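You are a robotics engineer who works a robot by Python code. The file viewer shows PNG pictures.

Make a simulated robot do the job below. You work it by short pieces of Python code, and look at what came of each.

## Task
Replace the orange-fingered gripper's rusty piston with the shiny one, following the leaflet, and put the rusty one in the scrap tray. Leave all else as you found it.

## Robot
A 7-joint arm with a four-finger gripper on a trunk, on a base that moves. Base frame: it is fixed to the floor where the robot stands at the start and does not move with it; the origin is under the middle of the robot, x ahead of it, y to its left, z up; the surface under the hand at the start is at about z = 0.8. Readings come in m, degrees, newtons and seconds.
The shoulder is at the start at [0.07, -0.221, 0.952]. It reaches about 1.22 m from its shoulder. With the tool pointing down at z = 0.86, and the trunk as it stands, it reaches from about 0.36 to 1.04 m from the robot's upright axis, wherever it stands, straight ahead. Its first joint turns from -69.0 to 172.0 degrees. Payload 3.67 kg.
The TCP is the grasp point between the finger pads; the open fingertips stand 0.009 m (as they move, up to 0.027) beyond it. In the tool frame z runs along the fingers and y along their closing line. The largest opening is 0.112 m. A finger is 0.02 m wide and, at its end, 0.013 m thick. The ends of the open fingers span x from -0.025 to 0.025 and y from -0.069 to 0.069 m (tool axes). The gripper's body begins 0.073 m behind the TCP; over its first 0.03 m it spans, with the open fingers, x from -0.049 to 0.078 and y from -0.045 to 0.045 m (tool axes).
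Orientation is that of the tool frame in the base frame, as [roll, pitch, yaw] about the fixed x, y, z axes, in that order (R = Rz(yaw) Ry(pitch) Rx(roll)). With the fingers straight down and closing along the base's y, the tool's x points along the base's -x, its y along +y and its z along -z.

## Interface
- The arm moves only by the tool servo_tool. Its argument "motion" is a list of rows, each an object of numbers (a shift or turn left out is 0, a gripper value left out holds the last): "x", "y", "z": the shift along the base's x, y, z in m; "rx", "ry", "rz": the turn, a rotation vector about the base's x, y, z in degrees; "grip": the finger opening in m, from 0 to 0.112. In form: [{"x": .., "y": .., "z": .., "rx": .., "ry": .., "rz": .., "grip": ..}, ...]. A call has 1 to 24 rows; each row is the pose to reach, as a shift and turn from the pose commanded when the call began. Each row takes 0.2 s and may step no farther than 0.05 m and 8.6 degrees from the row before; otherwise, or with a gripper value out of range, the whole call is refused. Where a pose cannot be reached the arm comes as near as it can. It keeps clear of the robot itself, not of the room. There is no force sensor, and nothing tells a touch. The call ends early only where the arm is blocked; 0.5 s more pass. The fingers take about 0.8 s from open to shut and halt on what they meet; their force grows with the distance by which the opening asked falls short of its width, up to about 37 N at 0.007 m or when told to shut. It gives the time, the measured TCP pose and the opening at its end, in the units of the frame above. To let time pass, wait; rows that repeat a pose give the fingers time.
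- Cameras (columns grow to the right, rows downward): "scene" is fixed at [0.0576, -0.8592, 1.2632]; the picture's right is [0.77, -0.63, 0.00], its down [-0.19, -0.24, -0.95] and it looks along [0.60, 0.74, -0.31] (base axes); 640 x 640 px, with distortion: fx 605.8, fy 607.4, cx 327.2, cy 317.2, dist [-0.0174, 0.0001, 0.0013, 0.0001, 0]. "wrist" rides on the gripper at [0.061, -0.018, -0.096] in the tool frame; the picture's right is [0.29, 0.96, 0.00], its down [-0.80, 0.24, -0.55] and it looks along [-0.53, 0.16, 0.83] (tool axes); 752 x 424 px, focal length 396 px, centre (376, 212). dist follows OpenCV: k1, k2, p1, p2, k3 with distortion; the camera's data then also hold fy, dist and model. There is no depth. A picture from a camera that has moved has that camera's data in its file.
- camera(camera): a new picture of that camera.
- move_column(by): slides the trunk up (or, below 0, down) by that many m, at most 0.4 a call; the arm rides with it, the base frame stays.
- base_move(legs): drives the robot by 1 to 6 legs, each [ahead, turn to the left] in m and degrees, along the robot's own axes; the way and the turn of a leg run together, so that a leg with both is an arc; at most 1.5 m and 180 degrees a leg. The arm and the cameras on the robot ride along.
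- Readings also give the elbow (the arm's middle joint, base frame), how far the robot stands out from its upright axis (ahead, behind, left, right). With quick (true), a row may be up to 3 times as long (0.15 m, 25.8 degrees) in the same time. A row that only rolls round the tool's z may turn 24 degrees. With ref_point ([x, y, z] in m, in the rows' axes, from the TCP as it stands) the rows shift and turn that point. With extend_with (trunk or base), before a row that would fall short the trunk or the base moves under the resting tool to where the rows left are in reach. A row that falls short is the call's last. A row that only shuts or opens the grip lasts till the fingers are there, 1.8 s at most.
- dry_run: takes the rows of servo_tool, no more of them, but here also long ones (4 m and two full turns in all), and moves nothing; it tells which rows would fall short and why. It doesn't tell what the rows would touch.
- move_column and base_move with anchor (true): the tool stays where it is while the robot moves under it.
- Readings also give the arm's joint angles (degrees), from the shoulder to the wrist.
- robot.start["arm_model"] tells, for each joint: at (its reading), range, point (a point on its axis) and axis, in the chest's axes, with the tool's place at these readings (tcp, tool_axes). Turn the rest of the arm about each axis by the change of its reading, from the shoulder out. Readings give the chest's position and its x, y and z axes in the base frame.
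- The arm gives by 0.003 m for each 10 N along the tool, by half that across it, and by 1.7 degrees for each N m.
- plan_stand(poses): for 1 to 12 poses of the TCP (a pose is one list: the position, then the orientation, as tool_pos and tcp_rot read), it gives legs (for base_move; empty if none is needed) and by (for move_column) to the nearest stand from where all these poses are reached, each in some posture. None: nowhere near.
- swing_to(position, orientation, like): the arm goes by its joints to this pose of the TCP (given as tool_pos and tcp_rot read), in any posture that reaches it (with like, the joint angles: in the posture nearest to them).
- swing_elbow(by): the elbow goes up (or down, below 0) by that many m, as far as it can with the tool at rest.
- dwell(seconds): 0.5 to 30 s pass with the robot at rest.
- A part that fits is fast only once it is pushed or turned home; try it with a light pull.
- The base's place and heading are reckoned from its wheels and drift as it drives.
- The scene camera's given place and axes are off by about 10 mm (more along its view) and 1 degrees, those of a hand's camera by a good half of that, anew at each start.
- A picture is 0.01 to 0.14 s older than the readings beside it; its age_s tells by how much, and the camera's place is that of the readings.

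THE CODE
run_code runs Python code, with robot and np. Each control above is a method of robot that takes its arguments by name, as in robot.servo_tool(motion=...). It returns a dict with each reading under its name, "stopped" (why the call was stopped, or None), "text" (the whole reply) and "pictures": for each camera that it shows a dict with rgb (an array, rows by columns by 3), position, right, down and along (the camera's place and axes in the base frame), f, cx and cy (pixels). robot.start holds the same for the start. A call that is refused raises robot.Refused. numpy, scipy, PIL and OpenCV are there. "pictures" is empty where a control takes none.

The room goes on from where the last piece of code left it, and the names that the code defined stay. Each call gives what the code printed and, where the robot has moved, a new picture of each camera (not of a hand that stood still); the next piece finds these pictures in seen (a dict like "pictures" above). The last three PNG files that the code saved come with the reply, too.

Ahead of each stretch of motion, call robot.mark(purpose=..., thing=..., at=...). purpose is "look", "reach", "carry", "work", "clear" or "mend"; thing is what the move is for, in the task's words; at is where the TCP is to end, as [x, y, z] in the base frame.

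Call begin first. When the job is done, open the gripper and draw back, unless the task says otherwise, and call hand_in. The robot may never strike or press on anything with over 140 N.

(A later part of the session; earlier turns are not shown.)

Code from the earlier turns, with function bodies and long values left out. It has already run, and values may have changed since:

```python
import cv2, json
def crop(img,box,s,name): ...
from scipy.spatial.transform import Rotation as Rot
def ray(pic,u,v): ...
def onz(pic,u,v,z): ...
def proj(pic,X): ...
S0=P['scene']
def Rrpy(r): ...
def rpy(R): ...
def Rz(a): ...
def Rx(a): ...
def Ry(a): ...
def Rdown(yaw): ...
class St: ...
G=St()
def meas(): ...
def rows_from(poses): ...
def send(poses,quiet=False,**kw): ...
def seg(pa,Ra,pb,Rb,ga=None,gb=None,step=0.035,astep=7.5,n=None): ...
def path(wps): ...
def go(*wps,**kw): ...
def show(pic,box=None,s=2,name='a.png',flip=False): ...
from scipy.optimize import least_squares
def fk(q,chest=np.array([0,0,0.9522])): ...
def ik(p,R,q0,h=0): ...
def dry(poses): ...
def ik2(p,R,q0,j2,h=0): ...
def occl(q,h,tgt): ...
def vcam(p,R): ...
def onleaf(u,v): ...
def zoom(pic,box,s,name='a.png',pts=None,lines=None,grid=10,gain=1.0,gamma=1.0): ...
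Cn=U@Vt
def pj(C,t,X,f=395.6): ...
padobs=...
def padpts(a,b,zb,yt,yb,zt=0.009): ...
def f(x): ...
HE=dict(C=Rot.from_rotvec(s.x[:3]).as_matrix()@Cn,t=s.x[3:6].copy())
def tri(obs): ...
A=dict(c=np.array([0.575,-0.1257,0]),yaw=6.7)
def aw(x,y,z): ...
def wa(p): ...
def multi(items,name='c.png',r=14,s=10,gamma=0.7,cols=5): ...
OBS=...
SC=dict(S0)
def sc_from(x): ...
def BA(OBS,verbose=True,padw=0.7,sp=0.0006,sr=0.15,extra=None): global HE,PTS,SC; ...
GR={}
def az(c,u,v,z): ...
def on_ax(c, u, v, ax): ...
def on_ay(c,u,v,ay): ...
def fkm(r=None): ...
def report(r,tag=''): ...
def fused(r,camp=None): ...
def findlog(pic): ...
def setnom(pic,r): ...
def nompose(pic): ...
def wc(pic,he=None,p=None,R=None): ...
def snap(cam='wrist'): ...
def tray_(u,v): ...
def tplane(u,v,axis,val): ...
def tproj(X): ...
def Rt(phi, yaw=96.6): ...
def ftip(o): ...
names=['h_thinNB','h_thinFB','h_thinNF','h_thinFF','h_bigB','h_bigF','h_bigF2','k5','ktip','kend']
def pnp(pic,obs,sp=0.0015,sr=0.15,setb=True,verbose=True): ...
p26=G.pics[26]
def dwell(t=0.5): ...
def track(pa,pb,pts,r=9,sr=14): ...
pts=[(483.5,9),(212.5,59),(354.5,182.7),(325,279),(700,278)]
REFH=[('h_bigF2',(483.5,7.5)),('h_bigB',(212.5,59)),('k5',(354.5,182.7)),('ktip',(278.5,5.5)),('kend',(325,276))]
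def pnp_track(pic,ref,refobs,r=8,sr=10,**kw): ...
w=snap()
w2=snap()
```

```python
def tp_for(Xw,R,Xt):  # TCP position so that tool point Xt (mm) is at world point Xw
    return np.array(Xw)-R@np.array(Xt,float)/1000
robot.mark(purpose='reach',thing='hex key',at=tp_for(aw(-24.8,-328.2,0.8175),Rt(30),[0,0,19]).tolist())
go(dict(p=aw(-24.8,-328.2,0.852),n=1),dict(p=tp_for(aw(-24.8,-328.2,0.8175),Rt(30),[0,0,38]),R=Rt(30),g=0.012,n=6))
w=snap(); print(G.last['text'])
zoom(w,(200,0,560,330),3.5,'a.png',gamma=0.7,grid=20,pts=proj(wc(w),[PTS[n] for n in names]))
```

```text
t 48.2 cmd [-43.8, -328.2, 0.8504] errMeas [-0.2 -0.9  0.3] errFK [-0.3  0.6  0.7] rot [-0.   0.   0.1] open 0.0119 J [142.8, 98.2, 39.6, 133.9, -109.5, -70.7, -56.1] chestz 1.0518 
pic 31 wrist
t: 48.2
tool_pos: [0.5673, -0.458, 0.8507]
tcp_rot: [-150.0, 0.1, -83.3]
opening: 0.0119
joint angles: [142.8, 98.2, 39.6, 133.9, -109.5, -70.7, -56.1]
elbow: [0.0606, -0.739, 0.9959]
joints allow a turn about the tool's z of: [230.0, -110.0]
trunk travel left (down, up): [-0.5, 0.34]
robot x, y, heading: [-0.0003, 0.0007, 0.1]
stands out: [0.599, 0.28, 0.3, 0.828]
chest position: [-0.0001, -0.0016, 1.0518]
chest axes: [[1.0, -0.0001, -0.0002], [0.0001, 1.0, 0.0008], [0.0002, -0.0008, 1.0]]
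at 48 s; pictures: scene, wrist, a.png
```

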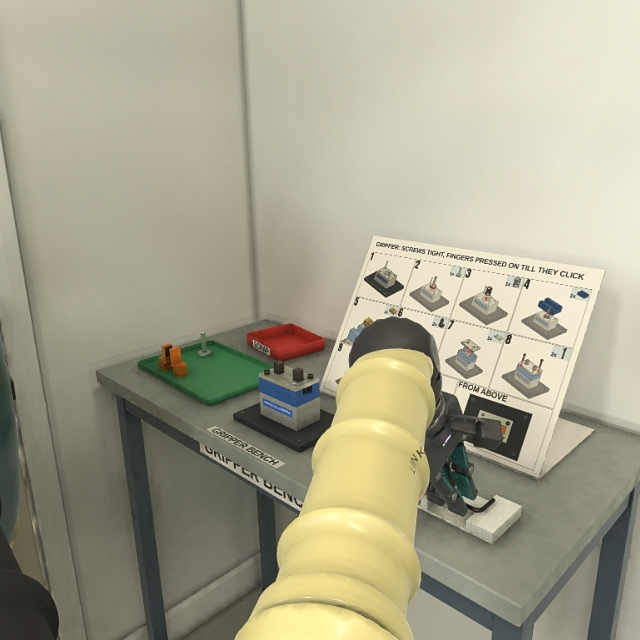

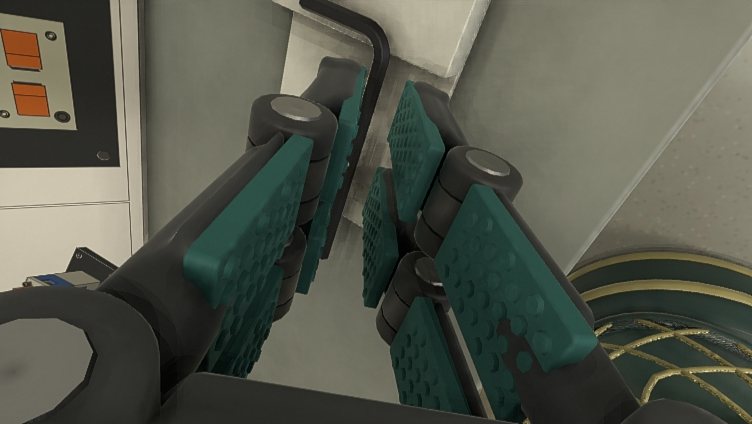

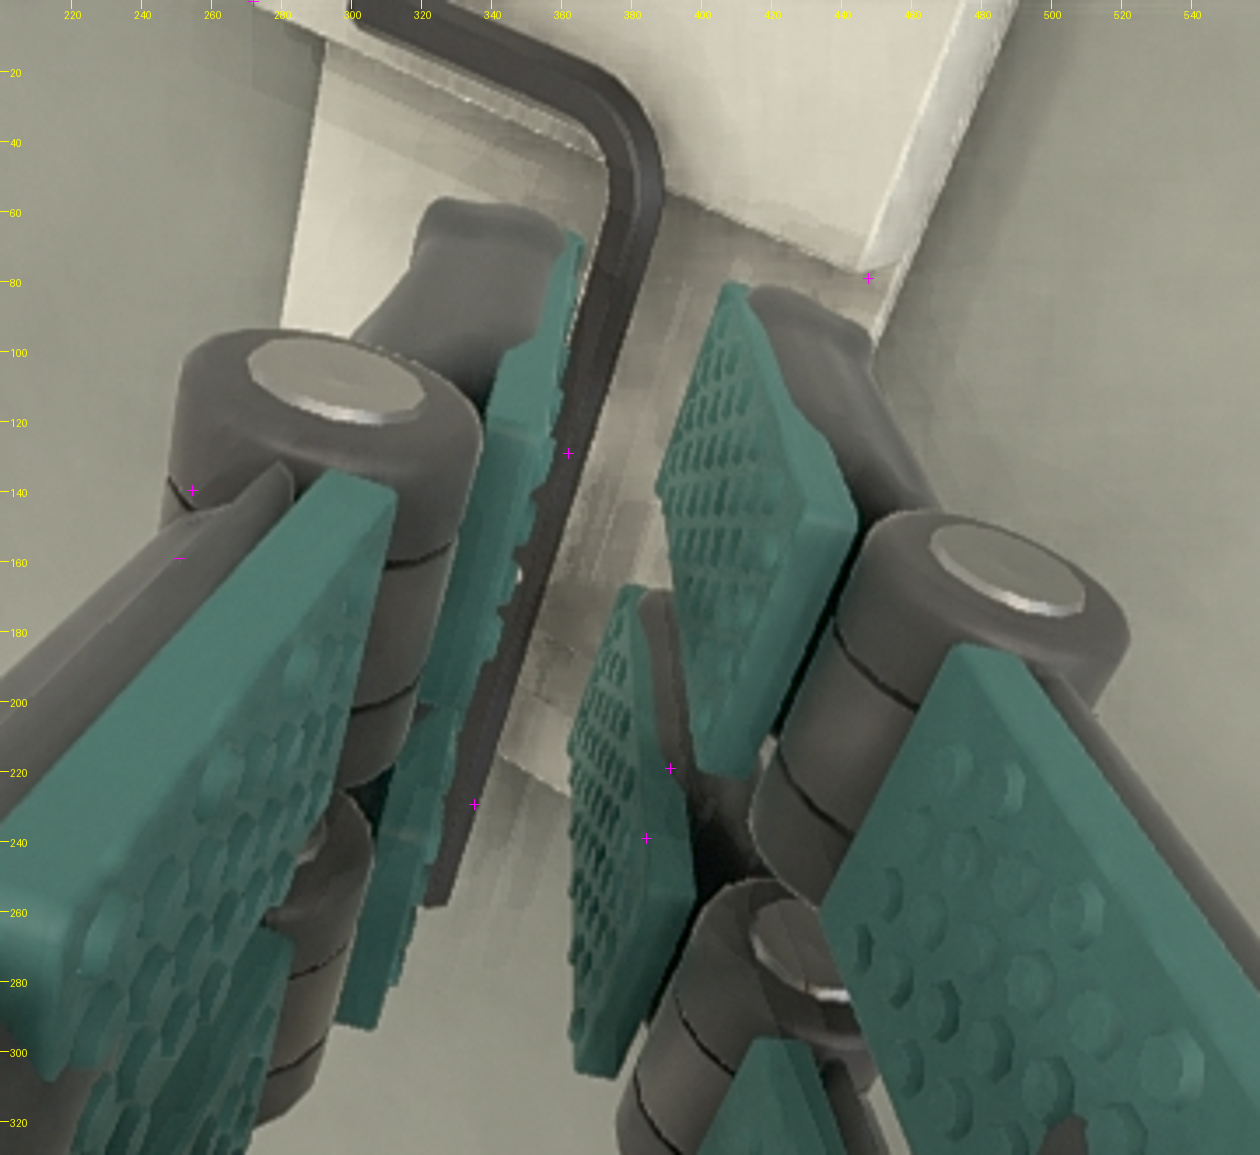

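```python
p30,p31=G.pics[30],G.pics[31]
s=snap('scene')
multi([(p31,(444,77.5)),(p31,(274,1)),(p30,(453,75)),(p30,(207.5,171)),(p30,(206.5,194)),(p30,(219.7,156)),(p26,(483.5,7.5)),(p26,(212.5,59)),(p31,(102.5,156)),(S0,(514,448))],r=14,s=10,gamma=0.9)
zoom(s,(410,420,530,550),8,'a.png',gamma=0.8)
```

```text
pic 32 scene
at 48 s; pictures: c.png, a.png
```

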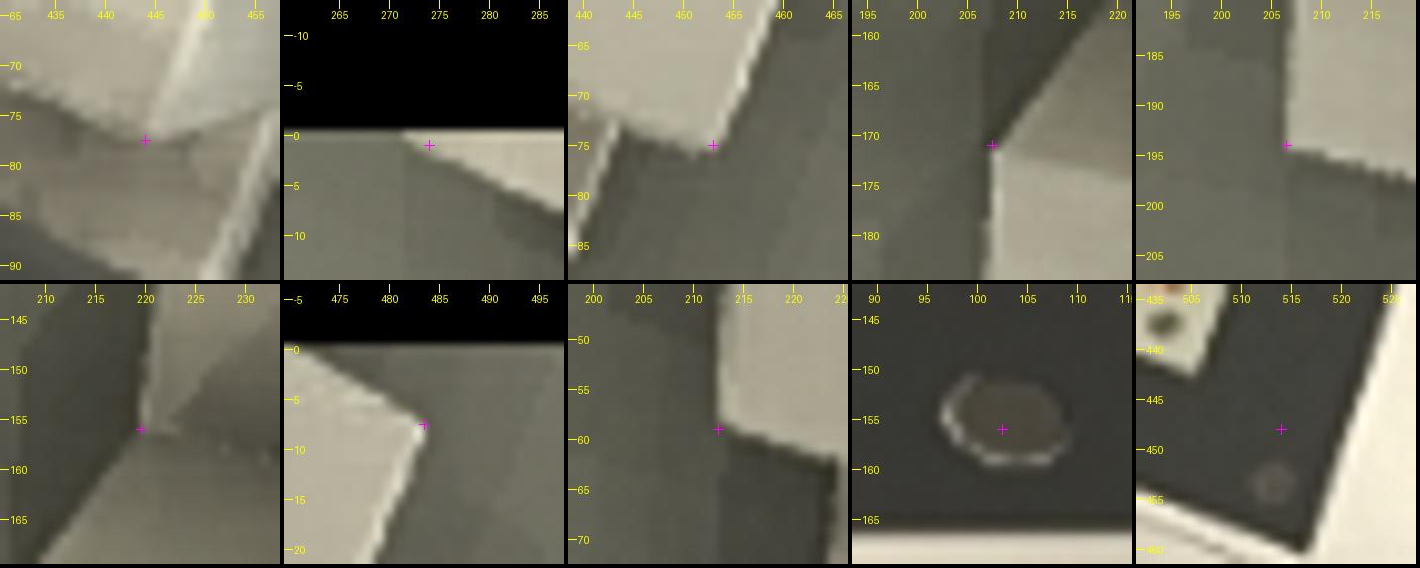

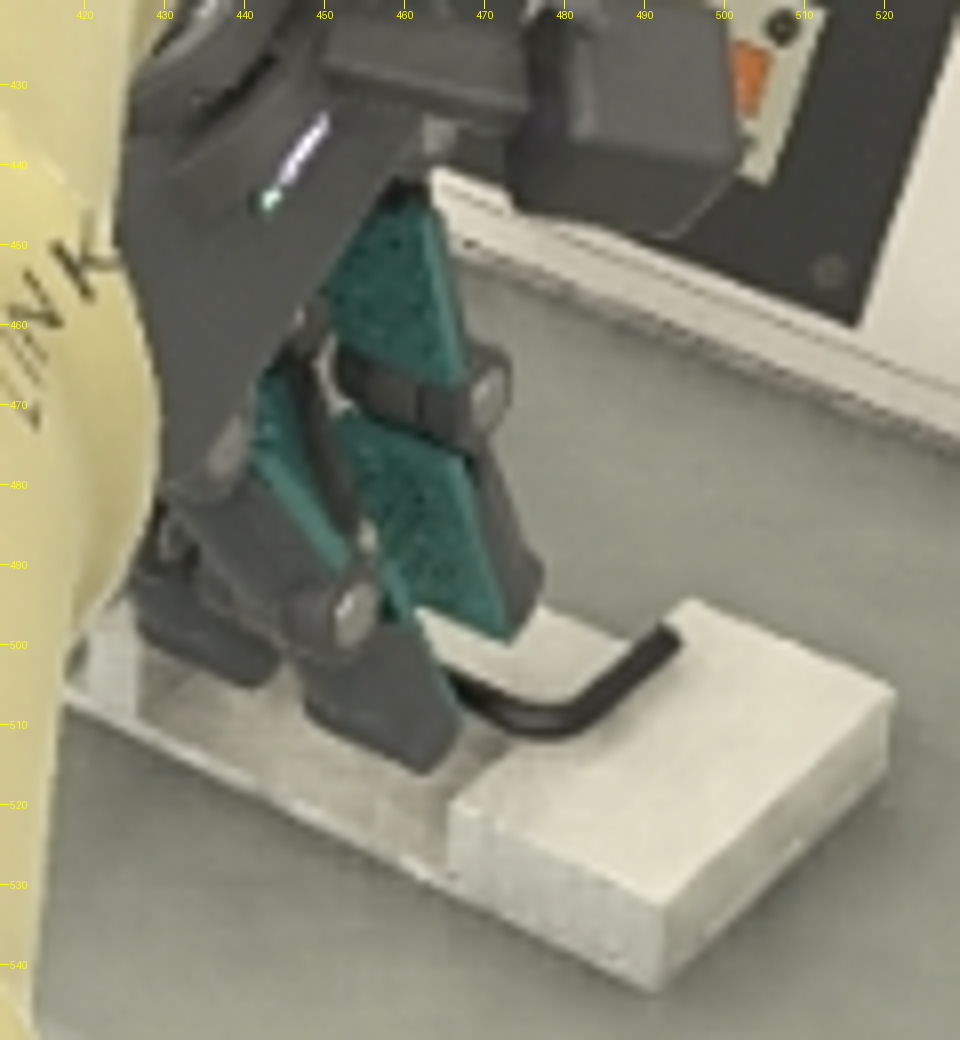

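```python
p0_,p1=G.pics[0],G.pics[1]
multi([(p31,(103,155)),(p1,(333,21)),(p0_,(555,113)),(S0,(461.5,433.5)),(p31,(62,117)),(p1,(298,51)),(p0_,(532.5,123)),(S0,(479,428.5)),(p31,(50.5,35.5)),(p1,(244,39.5)),(p0_,(488,114.5)),(S0,(502.3,437.5)),(p31,(119.5,165.5)),(p1,(343,32)),(p0_,(565,108)),(S0,(456.5,437))],r=10,s=14,gamma=0.8,cols=4)
```

```text
at 48 s; pictures: c.png
```

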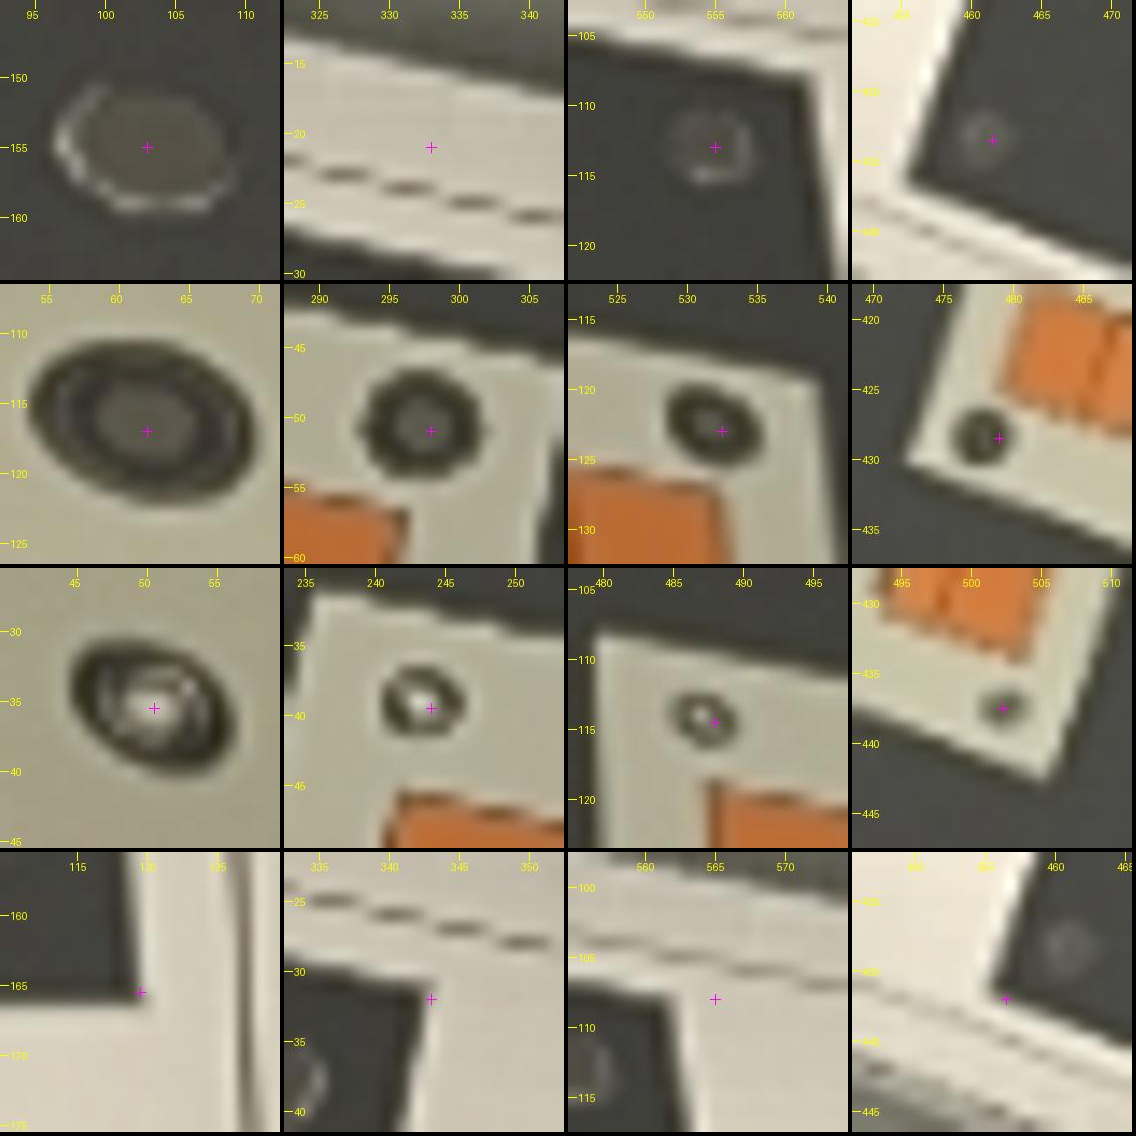

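```python
OBS['lf_screw']={31:(61.7,116.3),1:(297.2,50.6),0:(531.9,122.4),'S':(477.7,428.4)}
OBS['lf_dowel']={31:(50.4,35.3),1:(243.4,39),0:(487.3,114.3),'S':(502.2,437.5)}
OBS['lf_corner']={31:(119.7,166.3),1:(342.8,31.1),0:(561.7,107.7),'S':(455.3,436.7)}
OBS['h_bigF'].update({31:(444,77.8),30:(452.8,76.2)})
OBS['h_thinNB'].update({30:(207.5,171.2)}); OBS['h_thinFB'].update({30:(206.4,194.2)}); OBS['h_floorB'].update({30:(219.5,156)})
OBS['h_bigF2'].update({26:(483.7,7.5)}); OBS['h_bigB'].update({26:(212.5,58.6)})
OBS['k5'].update({26:(354.5,182.7)})
G.pics[1]['np']=0.5*(G.pics[1]['tp']+np.array([0.6412,-0.3271,1.0343])); G.pics[1]['nR']=G.pics[1]['tR']
G.pics[0]['np']=0.5*(G.pics[0]['tp']+np.array([0.7045,-0.5277,1.0631])); G.pics[0]['nR']=G.pics[0]['tR']
from scipy.sparse import lil_matrix
def BA(OBS,verbose=True,padw=0.7,sp=0.0006,sr=0.12,padprior=True,extra=None):
    global HE,SC,PTS,PAD
    ids=sorted({k for o in OBS.values() for k in o if k!='S'}); names=list(OBS)
    X0=[tri([((SC if k=='S' else wc(G.pics[k])),uv) for k,uv in OBS[n].items()])[0] for n in names]
    x0=np.r_[Rot.from_matrix(HE['C']@Cn.T).as_rotvec(),HE['t'],0.005,0.0247,-0.035,0.0575,0.056,0.009,np.zeros(6),np.zeros(6*len(ids)),np.ravel(X0)]
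    idx={k:[i for i,n in enumerate(names) if k in OBS[n]] for k in ids+['S']}
    uv={k:np.array([OBS[names[i]][k] for i in idx[k]],float) for k in idx}
    def unpack(x):
        he=dict(C=Rot.from_rotvec(x[:3]).as_matrix()@Cn,t=x[3:6]); sc=sc_from(x[12:18]); d=x[18:18+6*len(ids)].reshape(-1,6); X=x[18+6*len(ids):].reshape(-1,3)
        ps={}
        for j,k in enumerate(ids):
            p,R=nompose(G.pics[k]); ps[k]=(p+d[j,3:],Rot.from_rotvec(d[j,:3]).as_matrix()@R)
        return he,sc,d,X,ps
    def f(x):
        he,sc,d,X,ps=unpack(x); r=[]
        for k in ids: r.append((proj(wc(G.pics[k],he,*ps[k]),X[idx[k]])-uv[k]).ravel()/0.4)
        r.append((proj(sc,X[idx['S']])-uv['S']).ravel()/0.5)
        r.append((pj(he['C'],he['t'],padpts(x[6],x[7],x[8],x[10],x[9],x[11]))-padobs).ravel()*padw)
        r.append([(x[10]-0.056)/0.0015,(x[7]-0.025)/0.0004,(x[11]-0.009)/0.0007])
        r+= [np.degrees(x[12:15])/1,x[15:18]/0.012,np.degrees(d[:,:3]).ravel()/sr,d[:,3:].ravel()/sp]
        if extra: r.append(extra(dict(zip(names,X)),he,ps))
        return np.concatenate(r)
    s=least_squares(f,x0,x_scale=0.001,loss='soft_l1',f_scale=2)
    he,sc,d,X,ps=unpack(s.x); HE=he; SC=sc; PTS=dict(zip(names,X)); PAD=s.x[6:12]
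    for k in ids: G.pics[k]['bp'],G.pics[k]['bR']=ps[k]
    sd=np.sqrt(np.diag(np.linalg.inv(s.jac.T@s.jac)))
    print('HE',np.degrees(s.x[:3]),he['t'],'sd',sd[3:6]*1000,'pad',PAD*1000,'SC',np.degrees(s.x[12:15]),s.x[15:18],'cost',s.cost,len(s.fun)-len(s.x))
    for j,k in enumerate(ids): print(k,np.round(np.degrees(d[j,:3]),2),np.round(d[j,3:]*1000,2))
    if verbose:
        for i,n in enumerate(names):
            print(n,wa(X[i]),{k:np.round(proj(sc if k=='S' else wc(G.pics[k]),X[i])[0]-v,1).tolist() for k,v in OBS[n].items()})
    return s
s_=BA(OBS,verbose=False)
print(wa(PTS['h_bigF']),wa(PTS['h_bigF2']),wa(PTS['lab1']),wa(PTS['covFL']),wa(G.pics[26]['bp']),tplane(368.5,69,0,PAD[1]))
```

```text
HE [-0.4661 -0.5281  0.0734] [ 0.0545 -0.013  -0.0933] sd [0.4552 0.3057 0.8519] pad [  5.0139  24.944  -35.8203  58.136   56.6483   8.7891] SC [ 0.6896  0.3992 -0.0949] [ 0.0046  0.0038 -0.0026] cost 32.01801355491881 161
0 [ 0.   -0.01 -0.01] [0.05 0.01 0.02]
1 [-0.02  0.01 -0.  ] [-0.06 -0.1   0.02]
2 [-0.07 -0.03  0.06] [ 0.06 -0.07  0.  ]
4 [ 0.08  0.04 -0.03] [ 0.08  0.22 -0.63]
5 [-0.01 -0.    0.01] [-0.26 -0.43 -0.02]
17 [ 0.05 -0.06  0.06] [-0.22  0.01 -0.03]
18 [-0.06  0.01 -0.03] [0.28 0.19 0.2 ]
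24 [-0.03  0.07 -0.04] [0.09 0.25 0.8 ]
25 [-0.01 -0.02 -0.02] [ 0.06  0.16 -0.26]
26 [ 0.01 -0.02  0.04] [ 0.39 -0.1   0.13]
30 [-0.01  0.02 -0.01] [-0.17 -0.31 -0.23]
31 [ 0.01 -0.01 -0.02] [-0.31  0.15  0.06]
[ -44.377  -355.8534    0.816 ] [ -44.2756 -390.6672    0.8159] [-88.0857  84.5956   0.8001] [-26.0385  42.1109   0.8838] [ -24.3271 -341.5349    0.843 ] [24.944  -5.7262 24.8215]
at 48 s; pictures: none, as the robot has not moved
```

```python
s_=BA(OBS,verbose=False,padw=0.01)
print(wa(PTS['h_bigF']),wa(PTS['lab1']),wa(PTS['covFL']),wa(G.pics[26]['bp']),tplane(368.5,69,0,0.025),tplane(160,22.5,0,0.025),tplane(579,148.5,0,0.025))
def extra(P_,he,ps):
    d=he['C']@np.array([(368.5-376)/395.6,(69-212)/395.6,1]); zt=he['t'][2]+d[2]*(0.025-he['t'][0])/d[0]
    return [(ps[26][0][2]-zt-0.0005-0.5*(P_['h_bigF'][2]+P_['h_bigF2'][2]))/0.0005]
s_=BA(OBS,verbose=False,extra=extra)
print(wa(PTS['h_bigF']),wa(PTS['lab1']),wa(PTS['covFL']),wa(G.pics[26]['bp']),tplane(368.5,69,0,0.025),tplane(160,22.5,0,0.025),tplane(579,148.5,0,0.025))
```

```text
HE [-0.4641 -0.5143  0.1074] [ 0.0544 -0.013  -0.0942] sd [0.5797 0.5968 1.471 ] pad [  5.0176  24.9999 -36.8953  57.9346  56.0228   8.9968] SC [ 0.6933  0.3947 -0.1377] [ 0.0039  0.0041 -0.0018] cost 28.931848322336116 161
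0 [0.   0.01 0.  ] [-0.04  0.01 -0.  ]
1 [-0.01 -0.    0.01] [ 0.01 -0.06  0.05]
2 [-0.07 -0.02  0.05] [-0.02 -0.03  0.  ]
4 [ 0.08  0.03 -0.03] [ 0.05  0.22 -0.64]
5 [-0.01  0.    0.01] [-0.22 -0.43 -0.03]
17 [ 0.05 -0.06  0.06] [-0.21  0.   -0.02]
18 [-0.06  0.01 -0.03] [0.28 0.17 0.21]
24 [-0.03  0.07 -0.04] [0.11 0.23 0.8 ]
25 [-0.02 -0.02 -0.02] [-0.01  0.12 -0.25]
26 [ 0.01 -0.01  0.04] [ 0.33 -0.13  0.09]
30 [-0.01  0.02 -0.02] [-0.22 -0.33 -0.26]
31 [ 0.01 -0.01 -0.02] [-0.06  0.18  0.11]
[ -44.5425 -355.6926    0.8166] [-88.0517  84.7447   0.8009] [-26.0124  42.222    0.8847] [ -24.3885 -341.5647    0.843 ] [25.     -5.7268 23.3031] [ 25.     -56.5171   7.8227] [25.     56.3014  7.8099]
HE [-0.4517 -0.5707  0.051 ] [ 0.055  -0.0131 -0.0938] sd [0.314  0.3017 0.7847] pad [  5.0505  25.0941 -35.8227  58.5919  57.0098   8.9705] SC [ 0.7076  0.3873 -0.0476] [ 0.0053  0.0032 -0.0026] cost 32.90074976507715 162
0 [-0.   -0.02 -0.01] [ 0.1  -0.02  0.02]
1 [-0.04 -0.01 -0.  ] [ 0.05 -0.21  0.09]
2 [-0.07 -0.04  0.06] [ 0.3  -0.2   0.03]
4 [ 0.08  0.04 -0.03] [ 0.2   0.24 -0.6 ]
5 [-0.03 -0.01  0.01] [-0.38 -0.39  0.  ]
17 [ 0.05 -0.06  0.06] [-0.29  0.01 -0.06]
18 [-0.06  0.01 -0.03] [0.21 0.22 0.18]
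24 [-0.03  0.06 -0.03] [-0.    0.29  0.77]
25 [-0.01 -0.01 -0.02] [-0.06  0.19 -0.33]
26 [ 0.   -0.02  0.04] [ 0.26 -0.04  0.06]
30 [-0.01  0.02 -0.02] [-0.3 -0.3 -0.2]
31 [ 0.01 -0.01  0.  ] [-0.12  0.2   0.09]
[ -44.3494 -356.229     0.8167] [-88.0695  84.3005   0.8006] [-26.0582  41.8422   0.8842] [ -24.4493 -341.4684    0.843 ] [25.     -5.7576 25.5747] [ 25.     -57.2786   9.7222] [25.     57.4158 10.1238]
at 48 s; pictures: none, as the robot has not moved
```

```python
def ftip(o): return 28.5-(45-np.sqrt(45**2-(o/2-20)**2))
for n in ('screwA','screwB','dowelL','dowelR','covFL','covBL','covBR','covFR','boltBL','boltFL','boltBR','boltFR','h_thinNB','h_thinNF','h_bigB','h_bigF','h_floorF','h_floorB','k5','pistop','pisdisc'): print(n,wa(PTS[n]))
c31=wc(p31)
zk=0.8192
for uv in ((381,57),(371.5,92),(324.5,256)): print(az(c31,*uv,zk))
print('short arm',az(c31,310,3,zk),az(c31,350,20,zk), az(SC,493.5,498.5,zk))
pp,RR=p31['bp'],p31['bR']
print(wa(pp),RR.T@(aw(-24.5,-328,zk)-pp)*1000)
zoom(p31,(290,0,420,130),9,'a.png',gamma=0.6)
```

```text
screwA [-17.5933  31.1533   0.8897]
screwB [ 17.718  -32.9749   0.8895]
dowelL [17.6575 31.3615  0.8858]
dowelR [-17.3048 -32.8205   0.8863]
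covFL [-26.0582  41.8422   0.8842]
covBL [26.0273 42.4151  0.8836]
covBR [ 26.1348 -43.8603   0.8844]
covFR [-25.776  -44.1127   0.8846]
boltBL [42.996  67.0236  0.8143]
boltFL [-43.1355  67.0157   0.8137]
boltBR [ 42.8777 -68.6365   0.8142]
boltFR [-42.762  -69.1041   0.8139]
h_thinNB [  25.449  -300.8112    0.8163]
h_thinNF [ -44.2268 -301.2526    0.8167]
h_bigB [  25.1123 -356.3104    0.8175]
h_bigF [ -44.3494 -356.229     0.8167]
h_floorF [ -44.1225 -301.5243    0.8043]
h_floorB [  25.1589 -300.7691    0.804 ]
k5 [ -24.3279 -330.8511    0.822 ]
pistop [ 82.562  355.6765   0.8547]
pisdisc [ 81.8632 354.2172   0.8117]
[ -23.1952 -354.647     0.8192]
[ -23.5041 -343.1274    0.8192]
[ -24.3455 -268.8958    0.8192]
short arm [   7.0492 -360.8391    0.8192] [  -9.0999 -361.0139    0.8192] [  12.411  -360.6092    0.8192]
[ -44.0286 -328.055     0.8508] [ 0.0046 -1.1338 37.0922]
at 48 s; pictures: a.png
```

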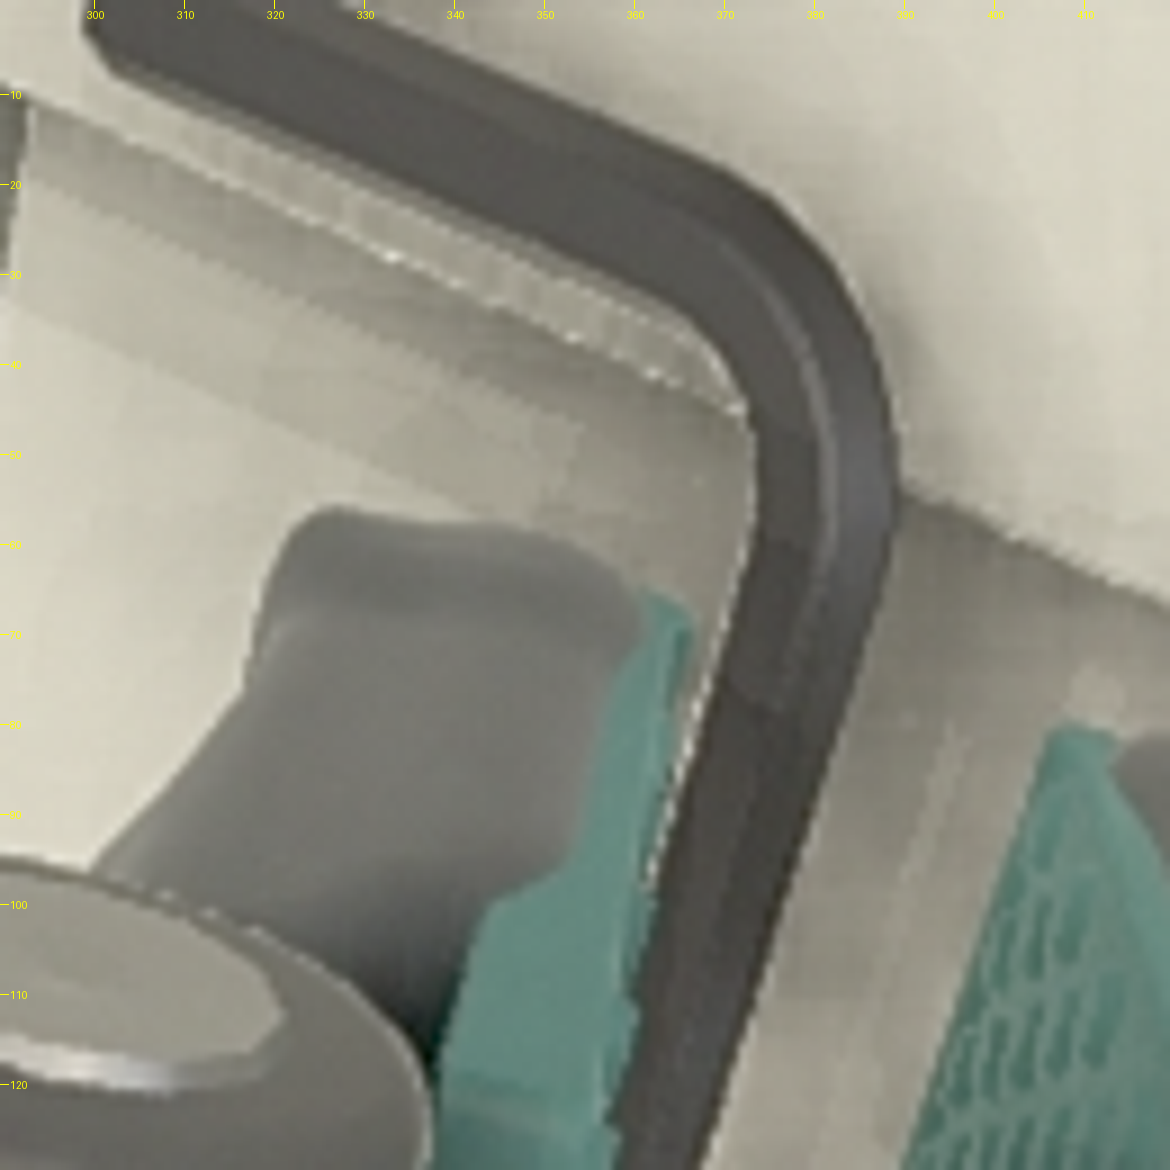

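```python
A['c']=aw(0,-0.85,0)
BAR=aw(-23.6,-327.9,0.8192)
go(dict(p=tp_for(BAR,Rt(30),[0,0,27]),n=2),dict(p=tp_for(BAR,Rt(30),[0,0,17]),n=4))
w=snap(); s=snap('scene')
zoom(w,(270,0,500,330),3.5,'a.png',gamma=0.7,grid=20,pts=proj(wc(w),[PTS[n] for n in names[:7]]))
zoom(s,(410,440,530,550),8,'b.png',gamma=0.8)
```

```text
t 49.8 cmd [-32.1, -327.9, 0.8339] errMeas [0.6 1.  0.3] errFK [ 0.7  1.1 -0.3] rot [0.  0.1 0.1] open 0.0119 J [141.6, 95.8, 37.3, 132.5, -110.9, -67.1, -54.7] chestz 1.0518 
pic 33 wrist
pic 34 scene
at 50 s; pictures: scene, wrist, a.png, b.png
```

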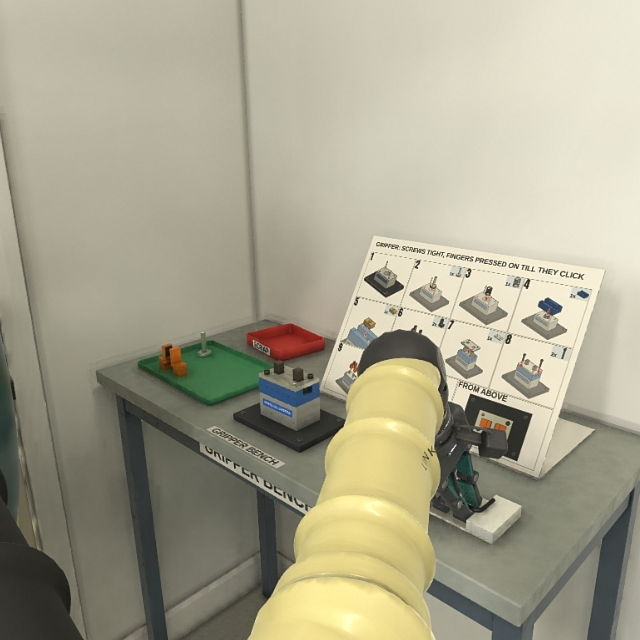

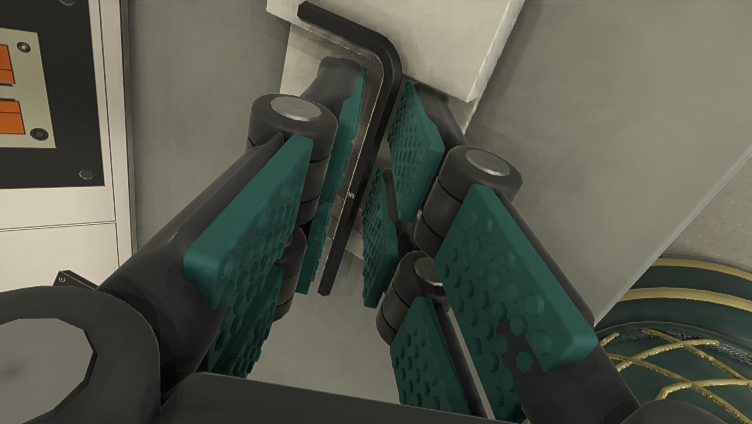

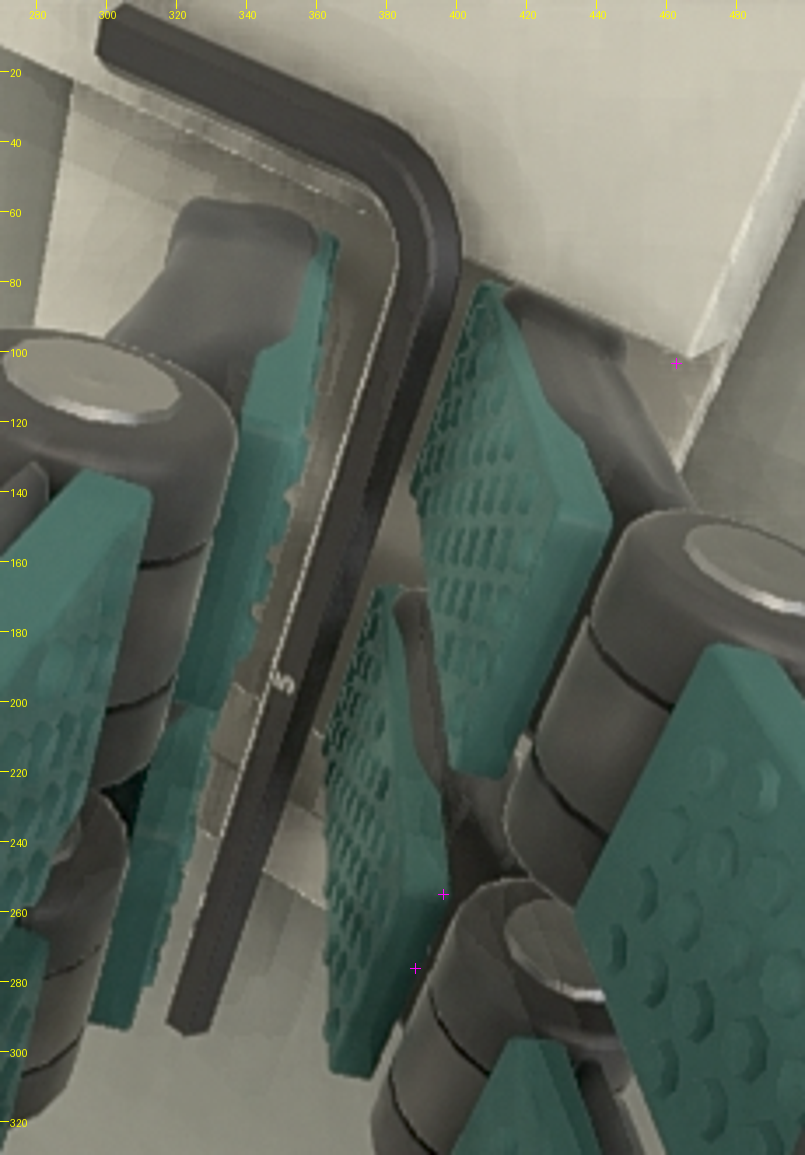

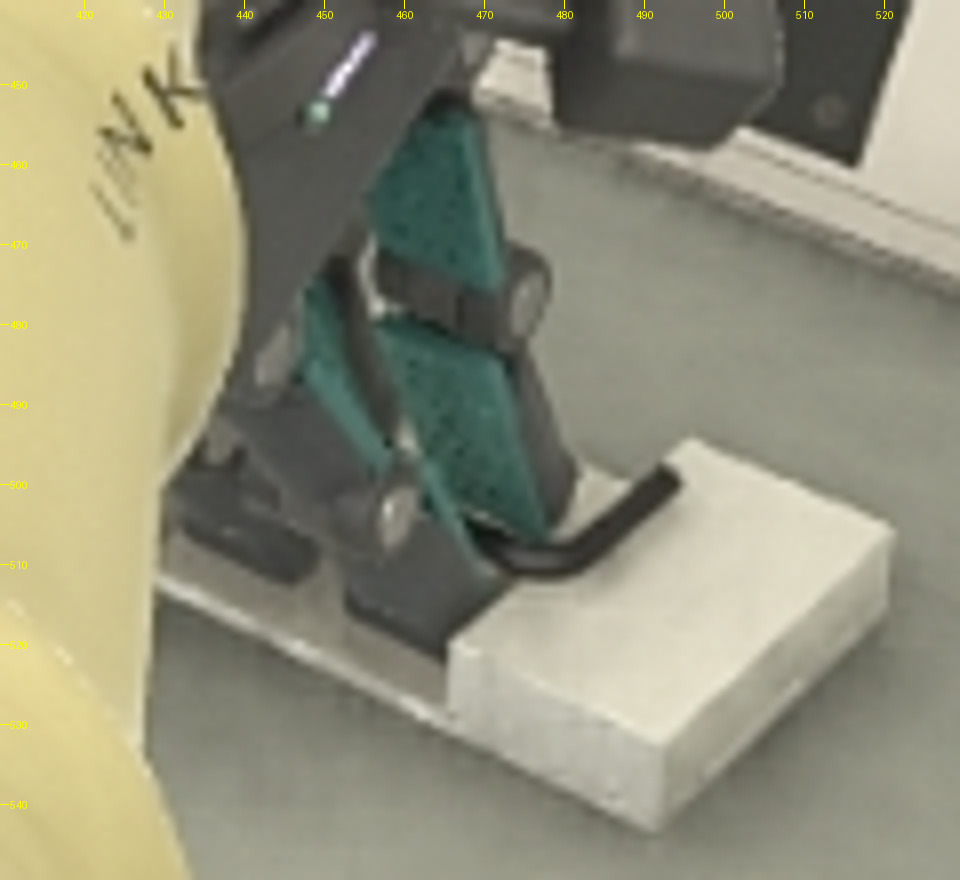

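```python
go(dict(p=tp_for(BAR,Rt(30),[0,-0.7,15.5]),n=1),dict(g=0.0,n=1))
GR['key']=(G.p.copy(),G.R.copy())
w=snap()
robot.mark(purpose='carry',thing='hex key to the gripper',at=aw(-60,65,0.905).tolist())
go(dict(p=G.p+np.array([0,0,0.008]),n=2),dict(p=G.p+np.array([0,0,0.04]),n=3))
w2=snap()
zoom(w,(270,0,500,330),3.5,'a.png',gamma=0.7,grid=20); zoom(w2,(270,0,500,330),3.5,'b.png',gamma=0.7,grid=20)
```

```text
t 50.4 cmd [-31.9562, -327.9, 0.8323] errMeas [ 0.  -1.2 -0.4] errFK [0.5 1.1 1.2] rot [0.  0.  0.2] open 0.0054 J [141.6, 95.9, 37.3, 132.5, -110.9, -67.0, -54.9] chestz 1.0518 
pic 35 wrist
 t 51.9 cmd [-31.9562, -327.9, 0.8723] errMeas [ 0.2  1.7 -1.1] errFK [-0.3  2.2  0.6] rot [0.1 0.1 0.1] open 0.0054 J [143.7, 95.6, 40.6, 132.7, -106.8, -70.9, -55.6] chestz 1.0518 
pic 36 wrist
at 52 s; pictures: scene, wrist, a.png, b.png
```

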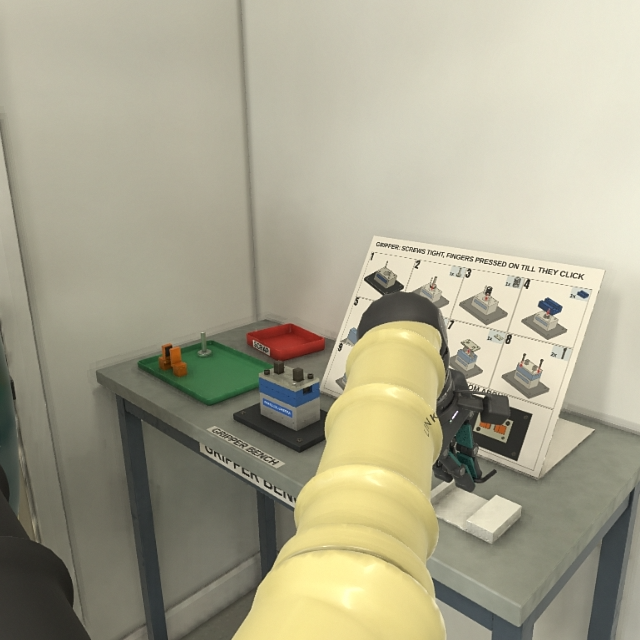

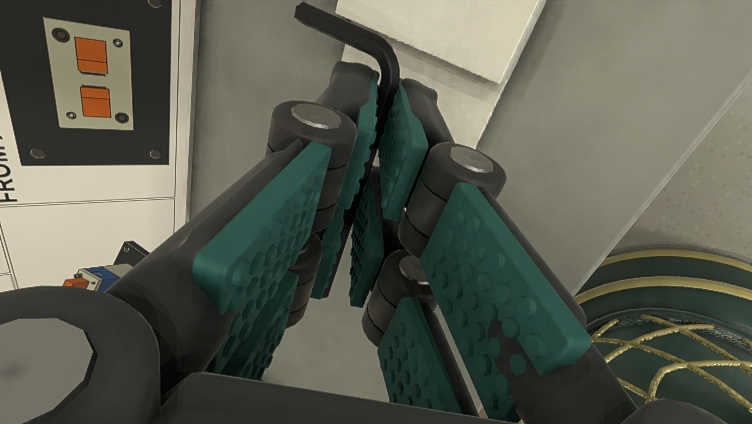

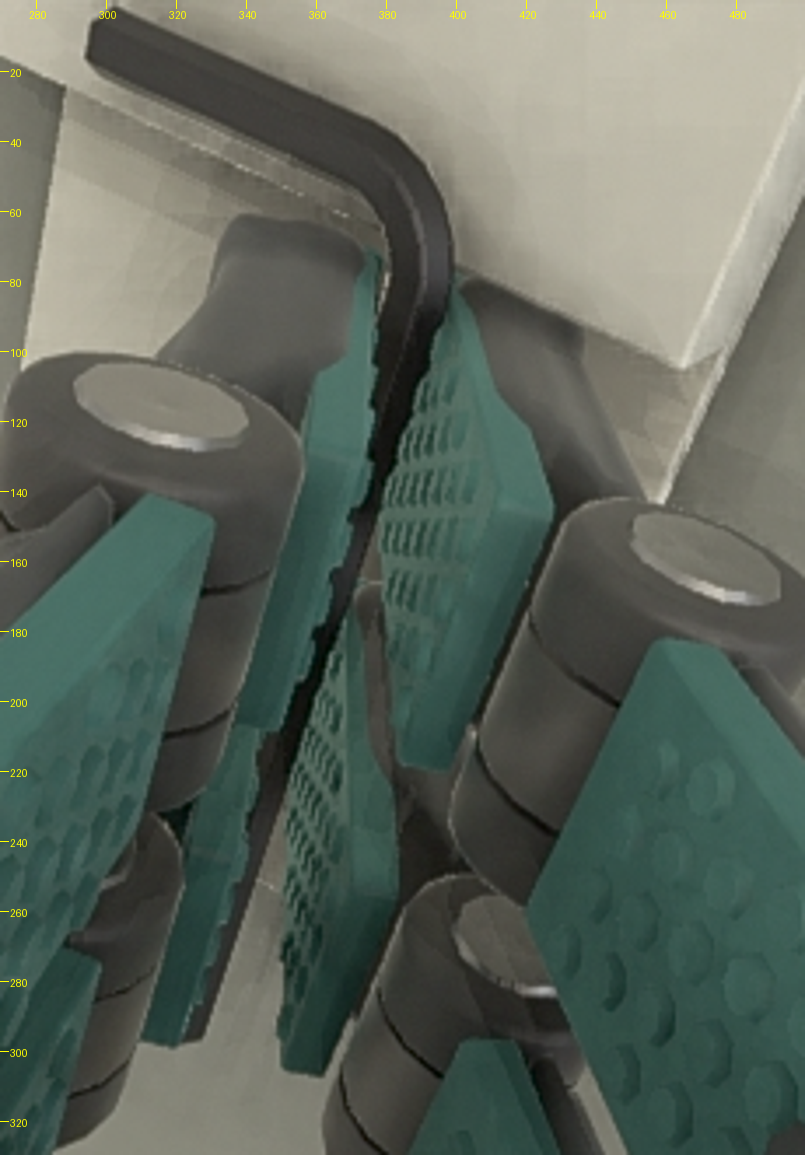

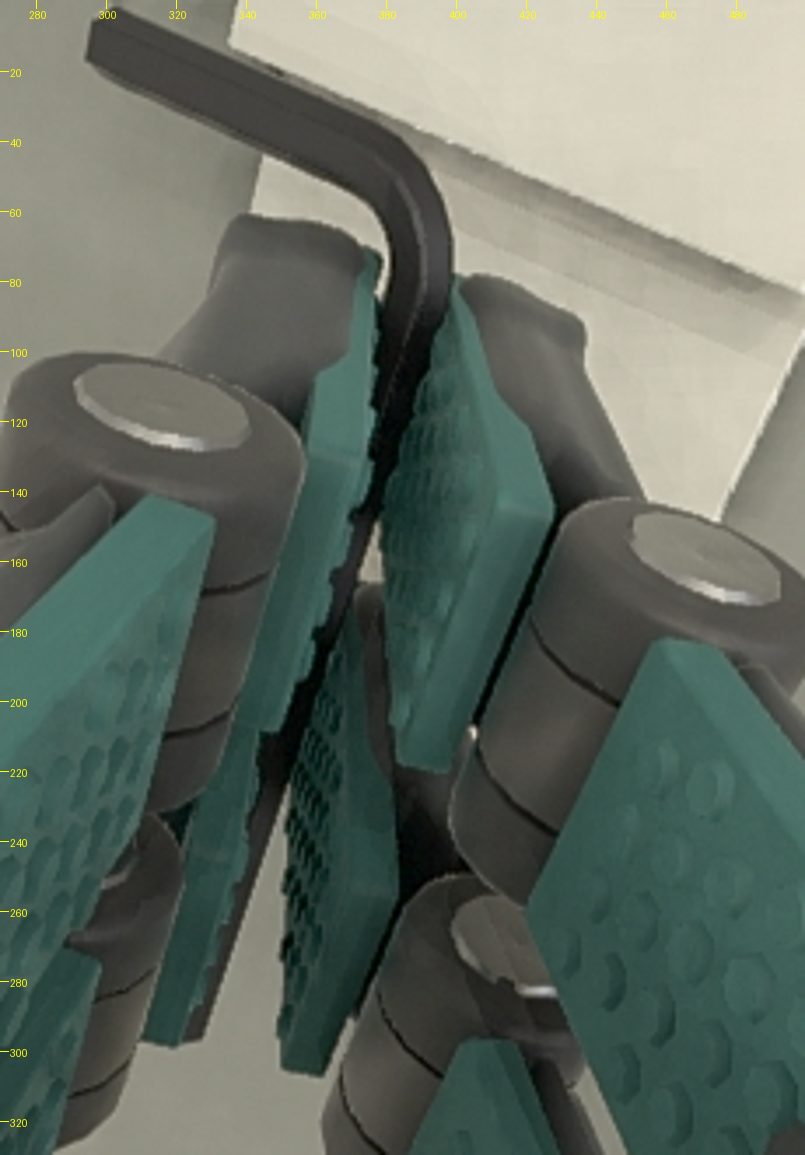

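```python
def key_lines(xs,zb,th,beta=0,yb=0,L2=32.9,L1=90.7,rb=7.0):
    # hex edges of the key in the tool frame (mm); th: short arm's angle from tool z toward -y
    k1=np.array([-1.,0,0]); k2=np.array([0,-np.sin(np.radians(th)),np.cos(np.radians(th))])
    Rb=Ry(beta); k1=Rb@k1; k2=Rb@k2; k3=np.cross(k2,k1); o=np.array([xs,yb,zb])
    cl=[(o+k1*L1,k2)]
    for a in np.radians(np.linspace(0,90,8)):
        cc=o+rb*(k1+k2); n=np.cos(a)*k2+np.sin(a)*k1
        cl.append((cc-rb*n,n))
    cl.append((o+k2*L2,k1))
    Ls=[[p+2.887*(np.cos(b)*n+np.sin(b)*k3) for p,n in cl] for b in np.radians(np.arange(0,360,60))]
    Ls.append([L[-1] for L in Ls]+[Ls[0][-1]]); Ls.append([L[0] for L in Ls[:6]]+[Ls[0][0]])
    return [np.array(L) for L in Ls], o+k2*L2
Ls,tip=key_lines(32.7,16.3,60)
zoom(w2,(280,0,420,130),8,'a.png',gamma=0.7,lines=[tproj(L) for L in Ls])
go(dict(p=aw(-45,-280,0.93),R=Rt(22),step=0.03),dict(p=aw(-62,-20,0.945),R=Rt(0),step=0.04),dict(p=aw(-63,55,0.925),step=0.02),dict(p=aw(-61,60.5,0.9065),step=0.005))
w=snap(); s=snap('scene'); print(G.last['elbow'])
zoom(w,(200,0,520,200),4,'b.png',gamma=0.7,grid=20,pts=proj(wc(w),[PTS[n] for n in ('screwA','screwB','covFL','covBL','dowelL','dowelR','boltFL','boltBL')]))
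zoom(s,(190,290,330,420),7,'c.png',gamma=0.7)
```

```text
t 56.0 cmd [-61.0, 60.5, 0.9065] errMeas [ 0.8  1.2 -0.4] errFK [ 0.7  1.3 -0.1] rot [ 0.1 -0.  -0. ] open 0.0054 J [131.4, 35.8, 55.8, 133.0, -68.9, -63.8, -14.4] chestz 1.0521 
pic 37 wrist
pic 38 scene
[0.412, -0.5026, 1.3277]
at 56 s; pictures: scene, wrist, a.png, b.png, c.png
```

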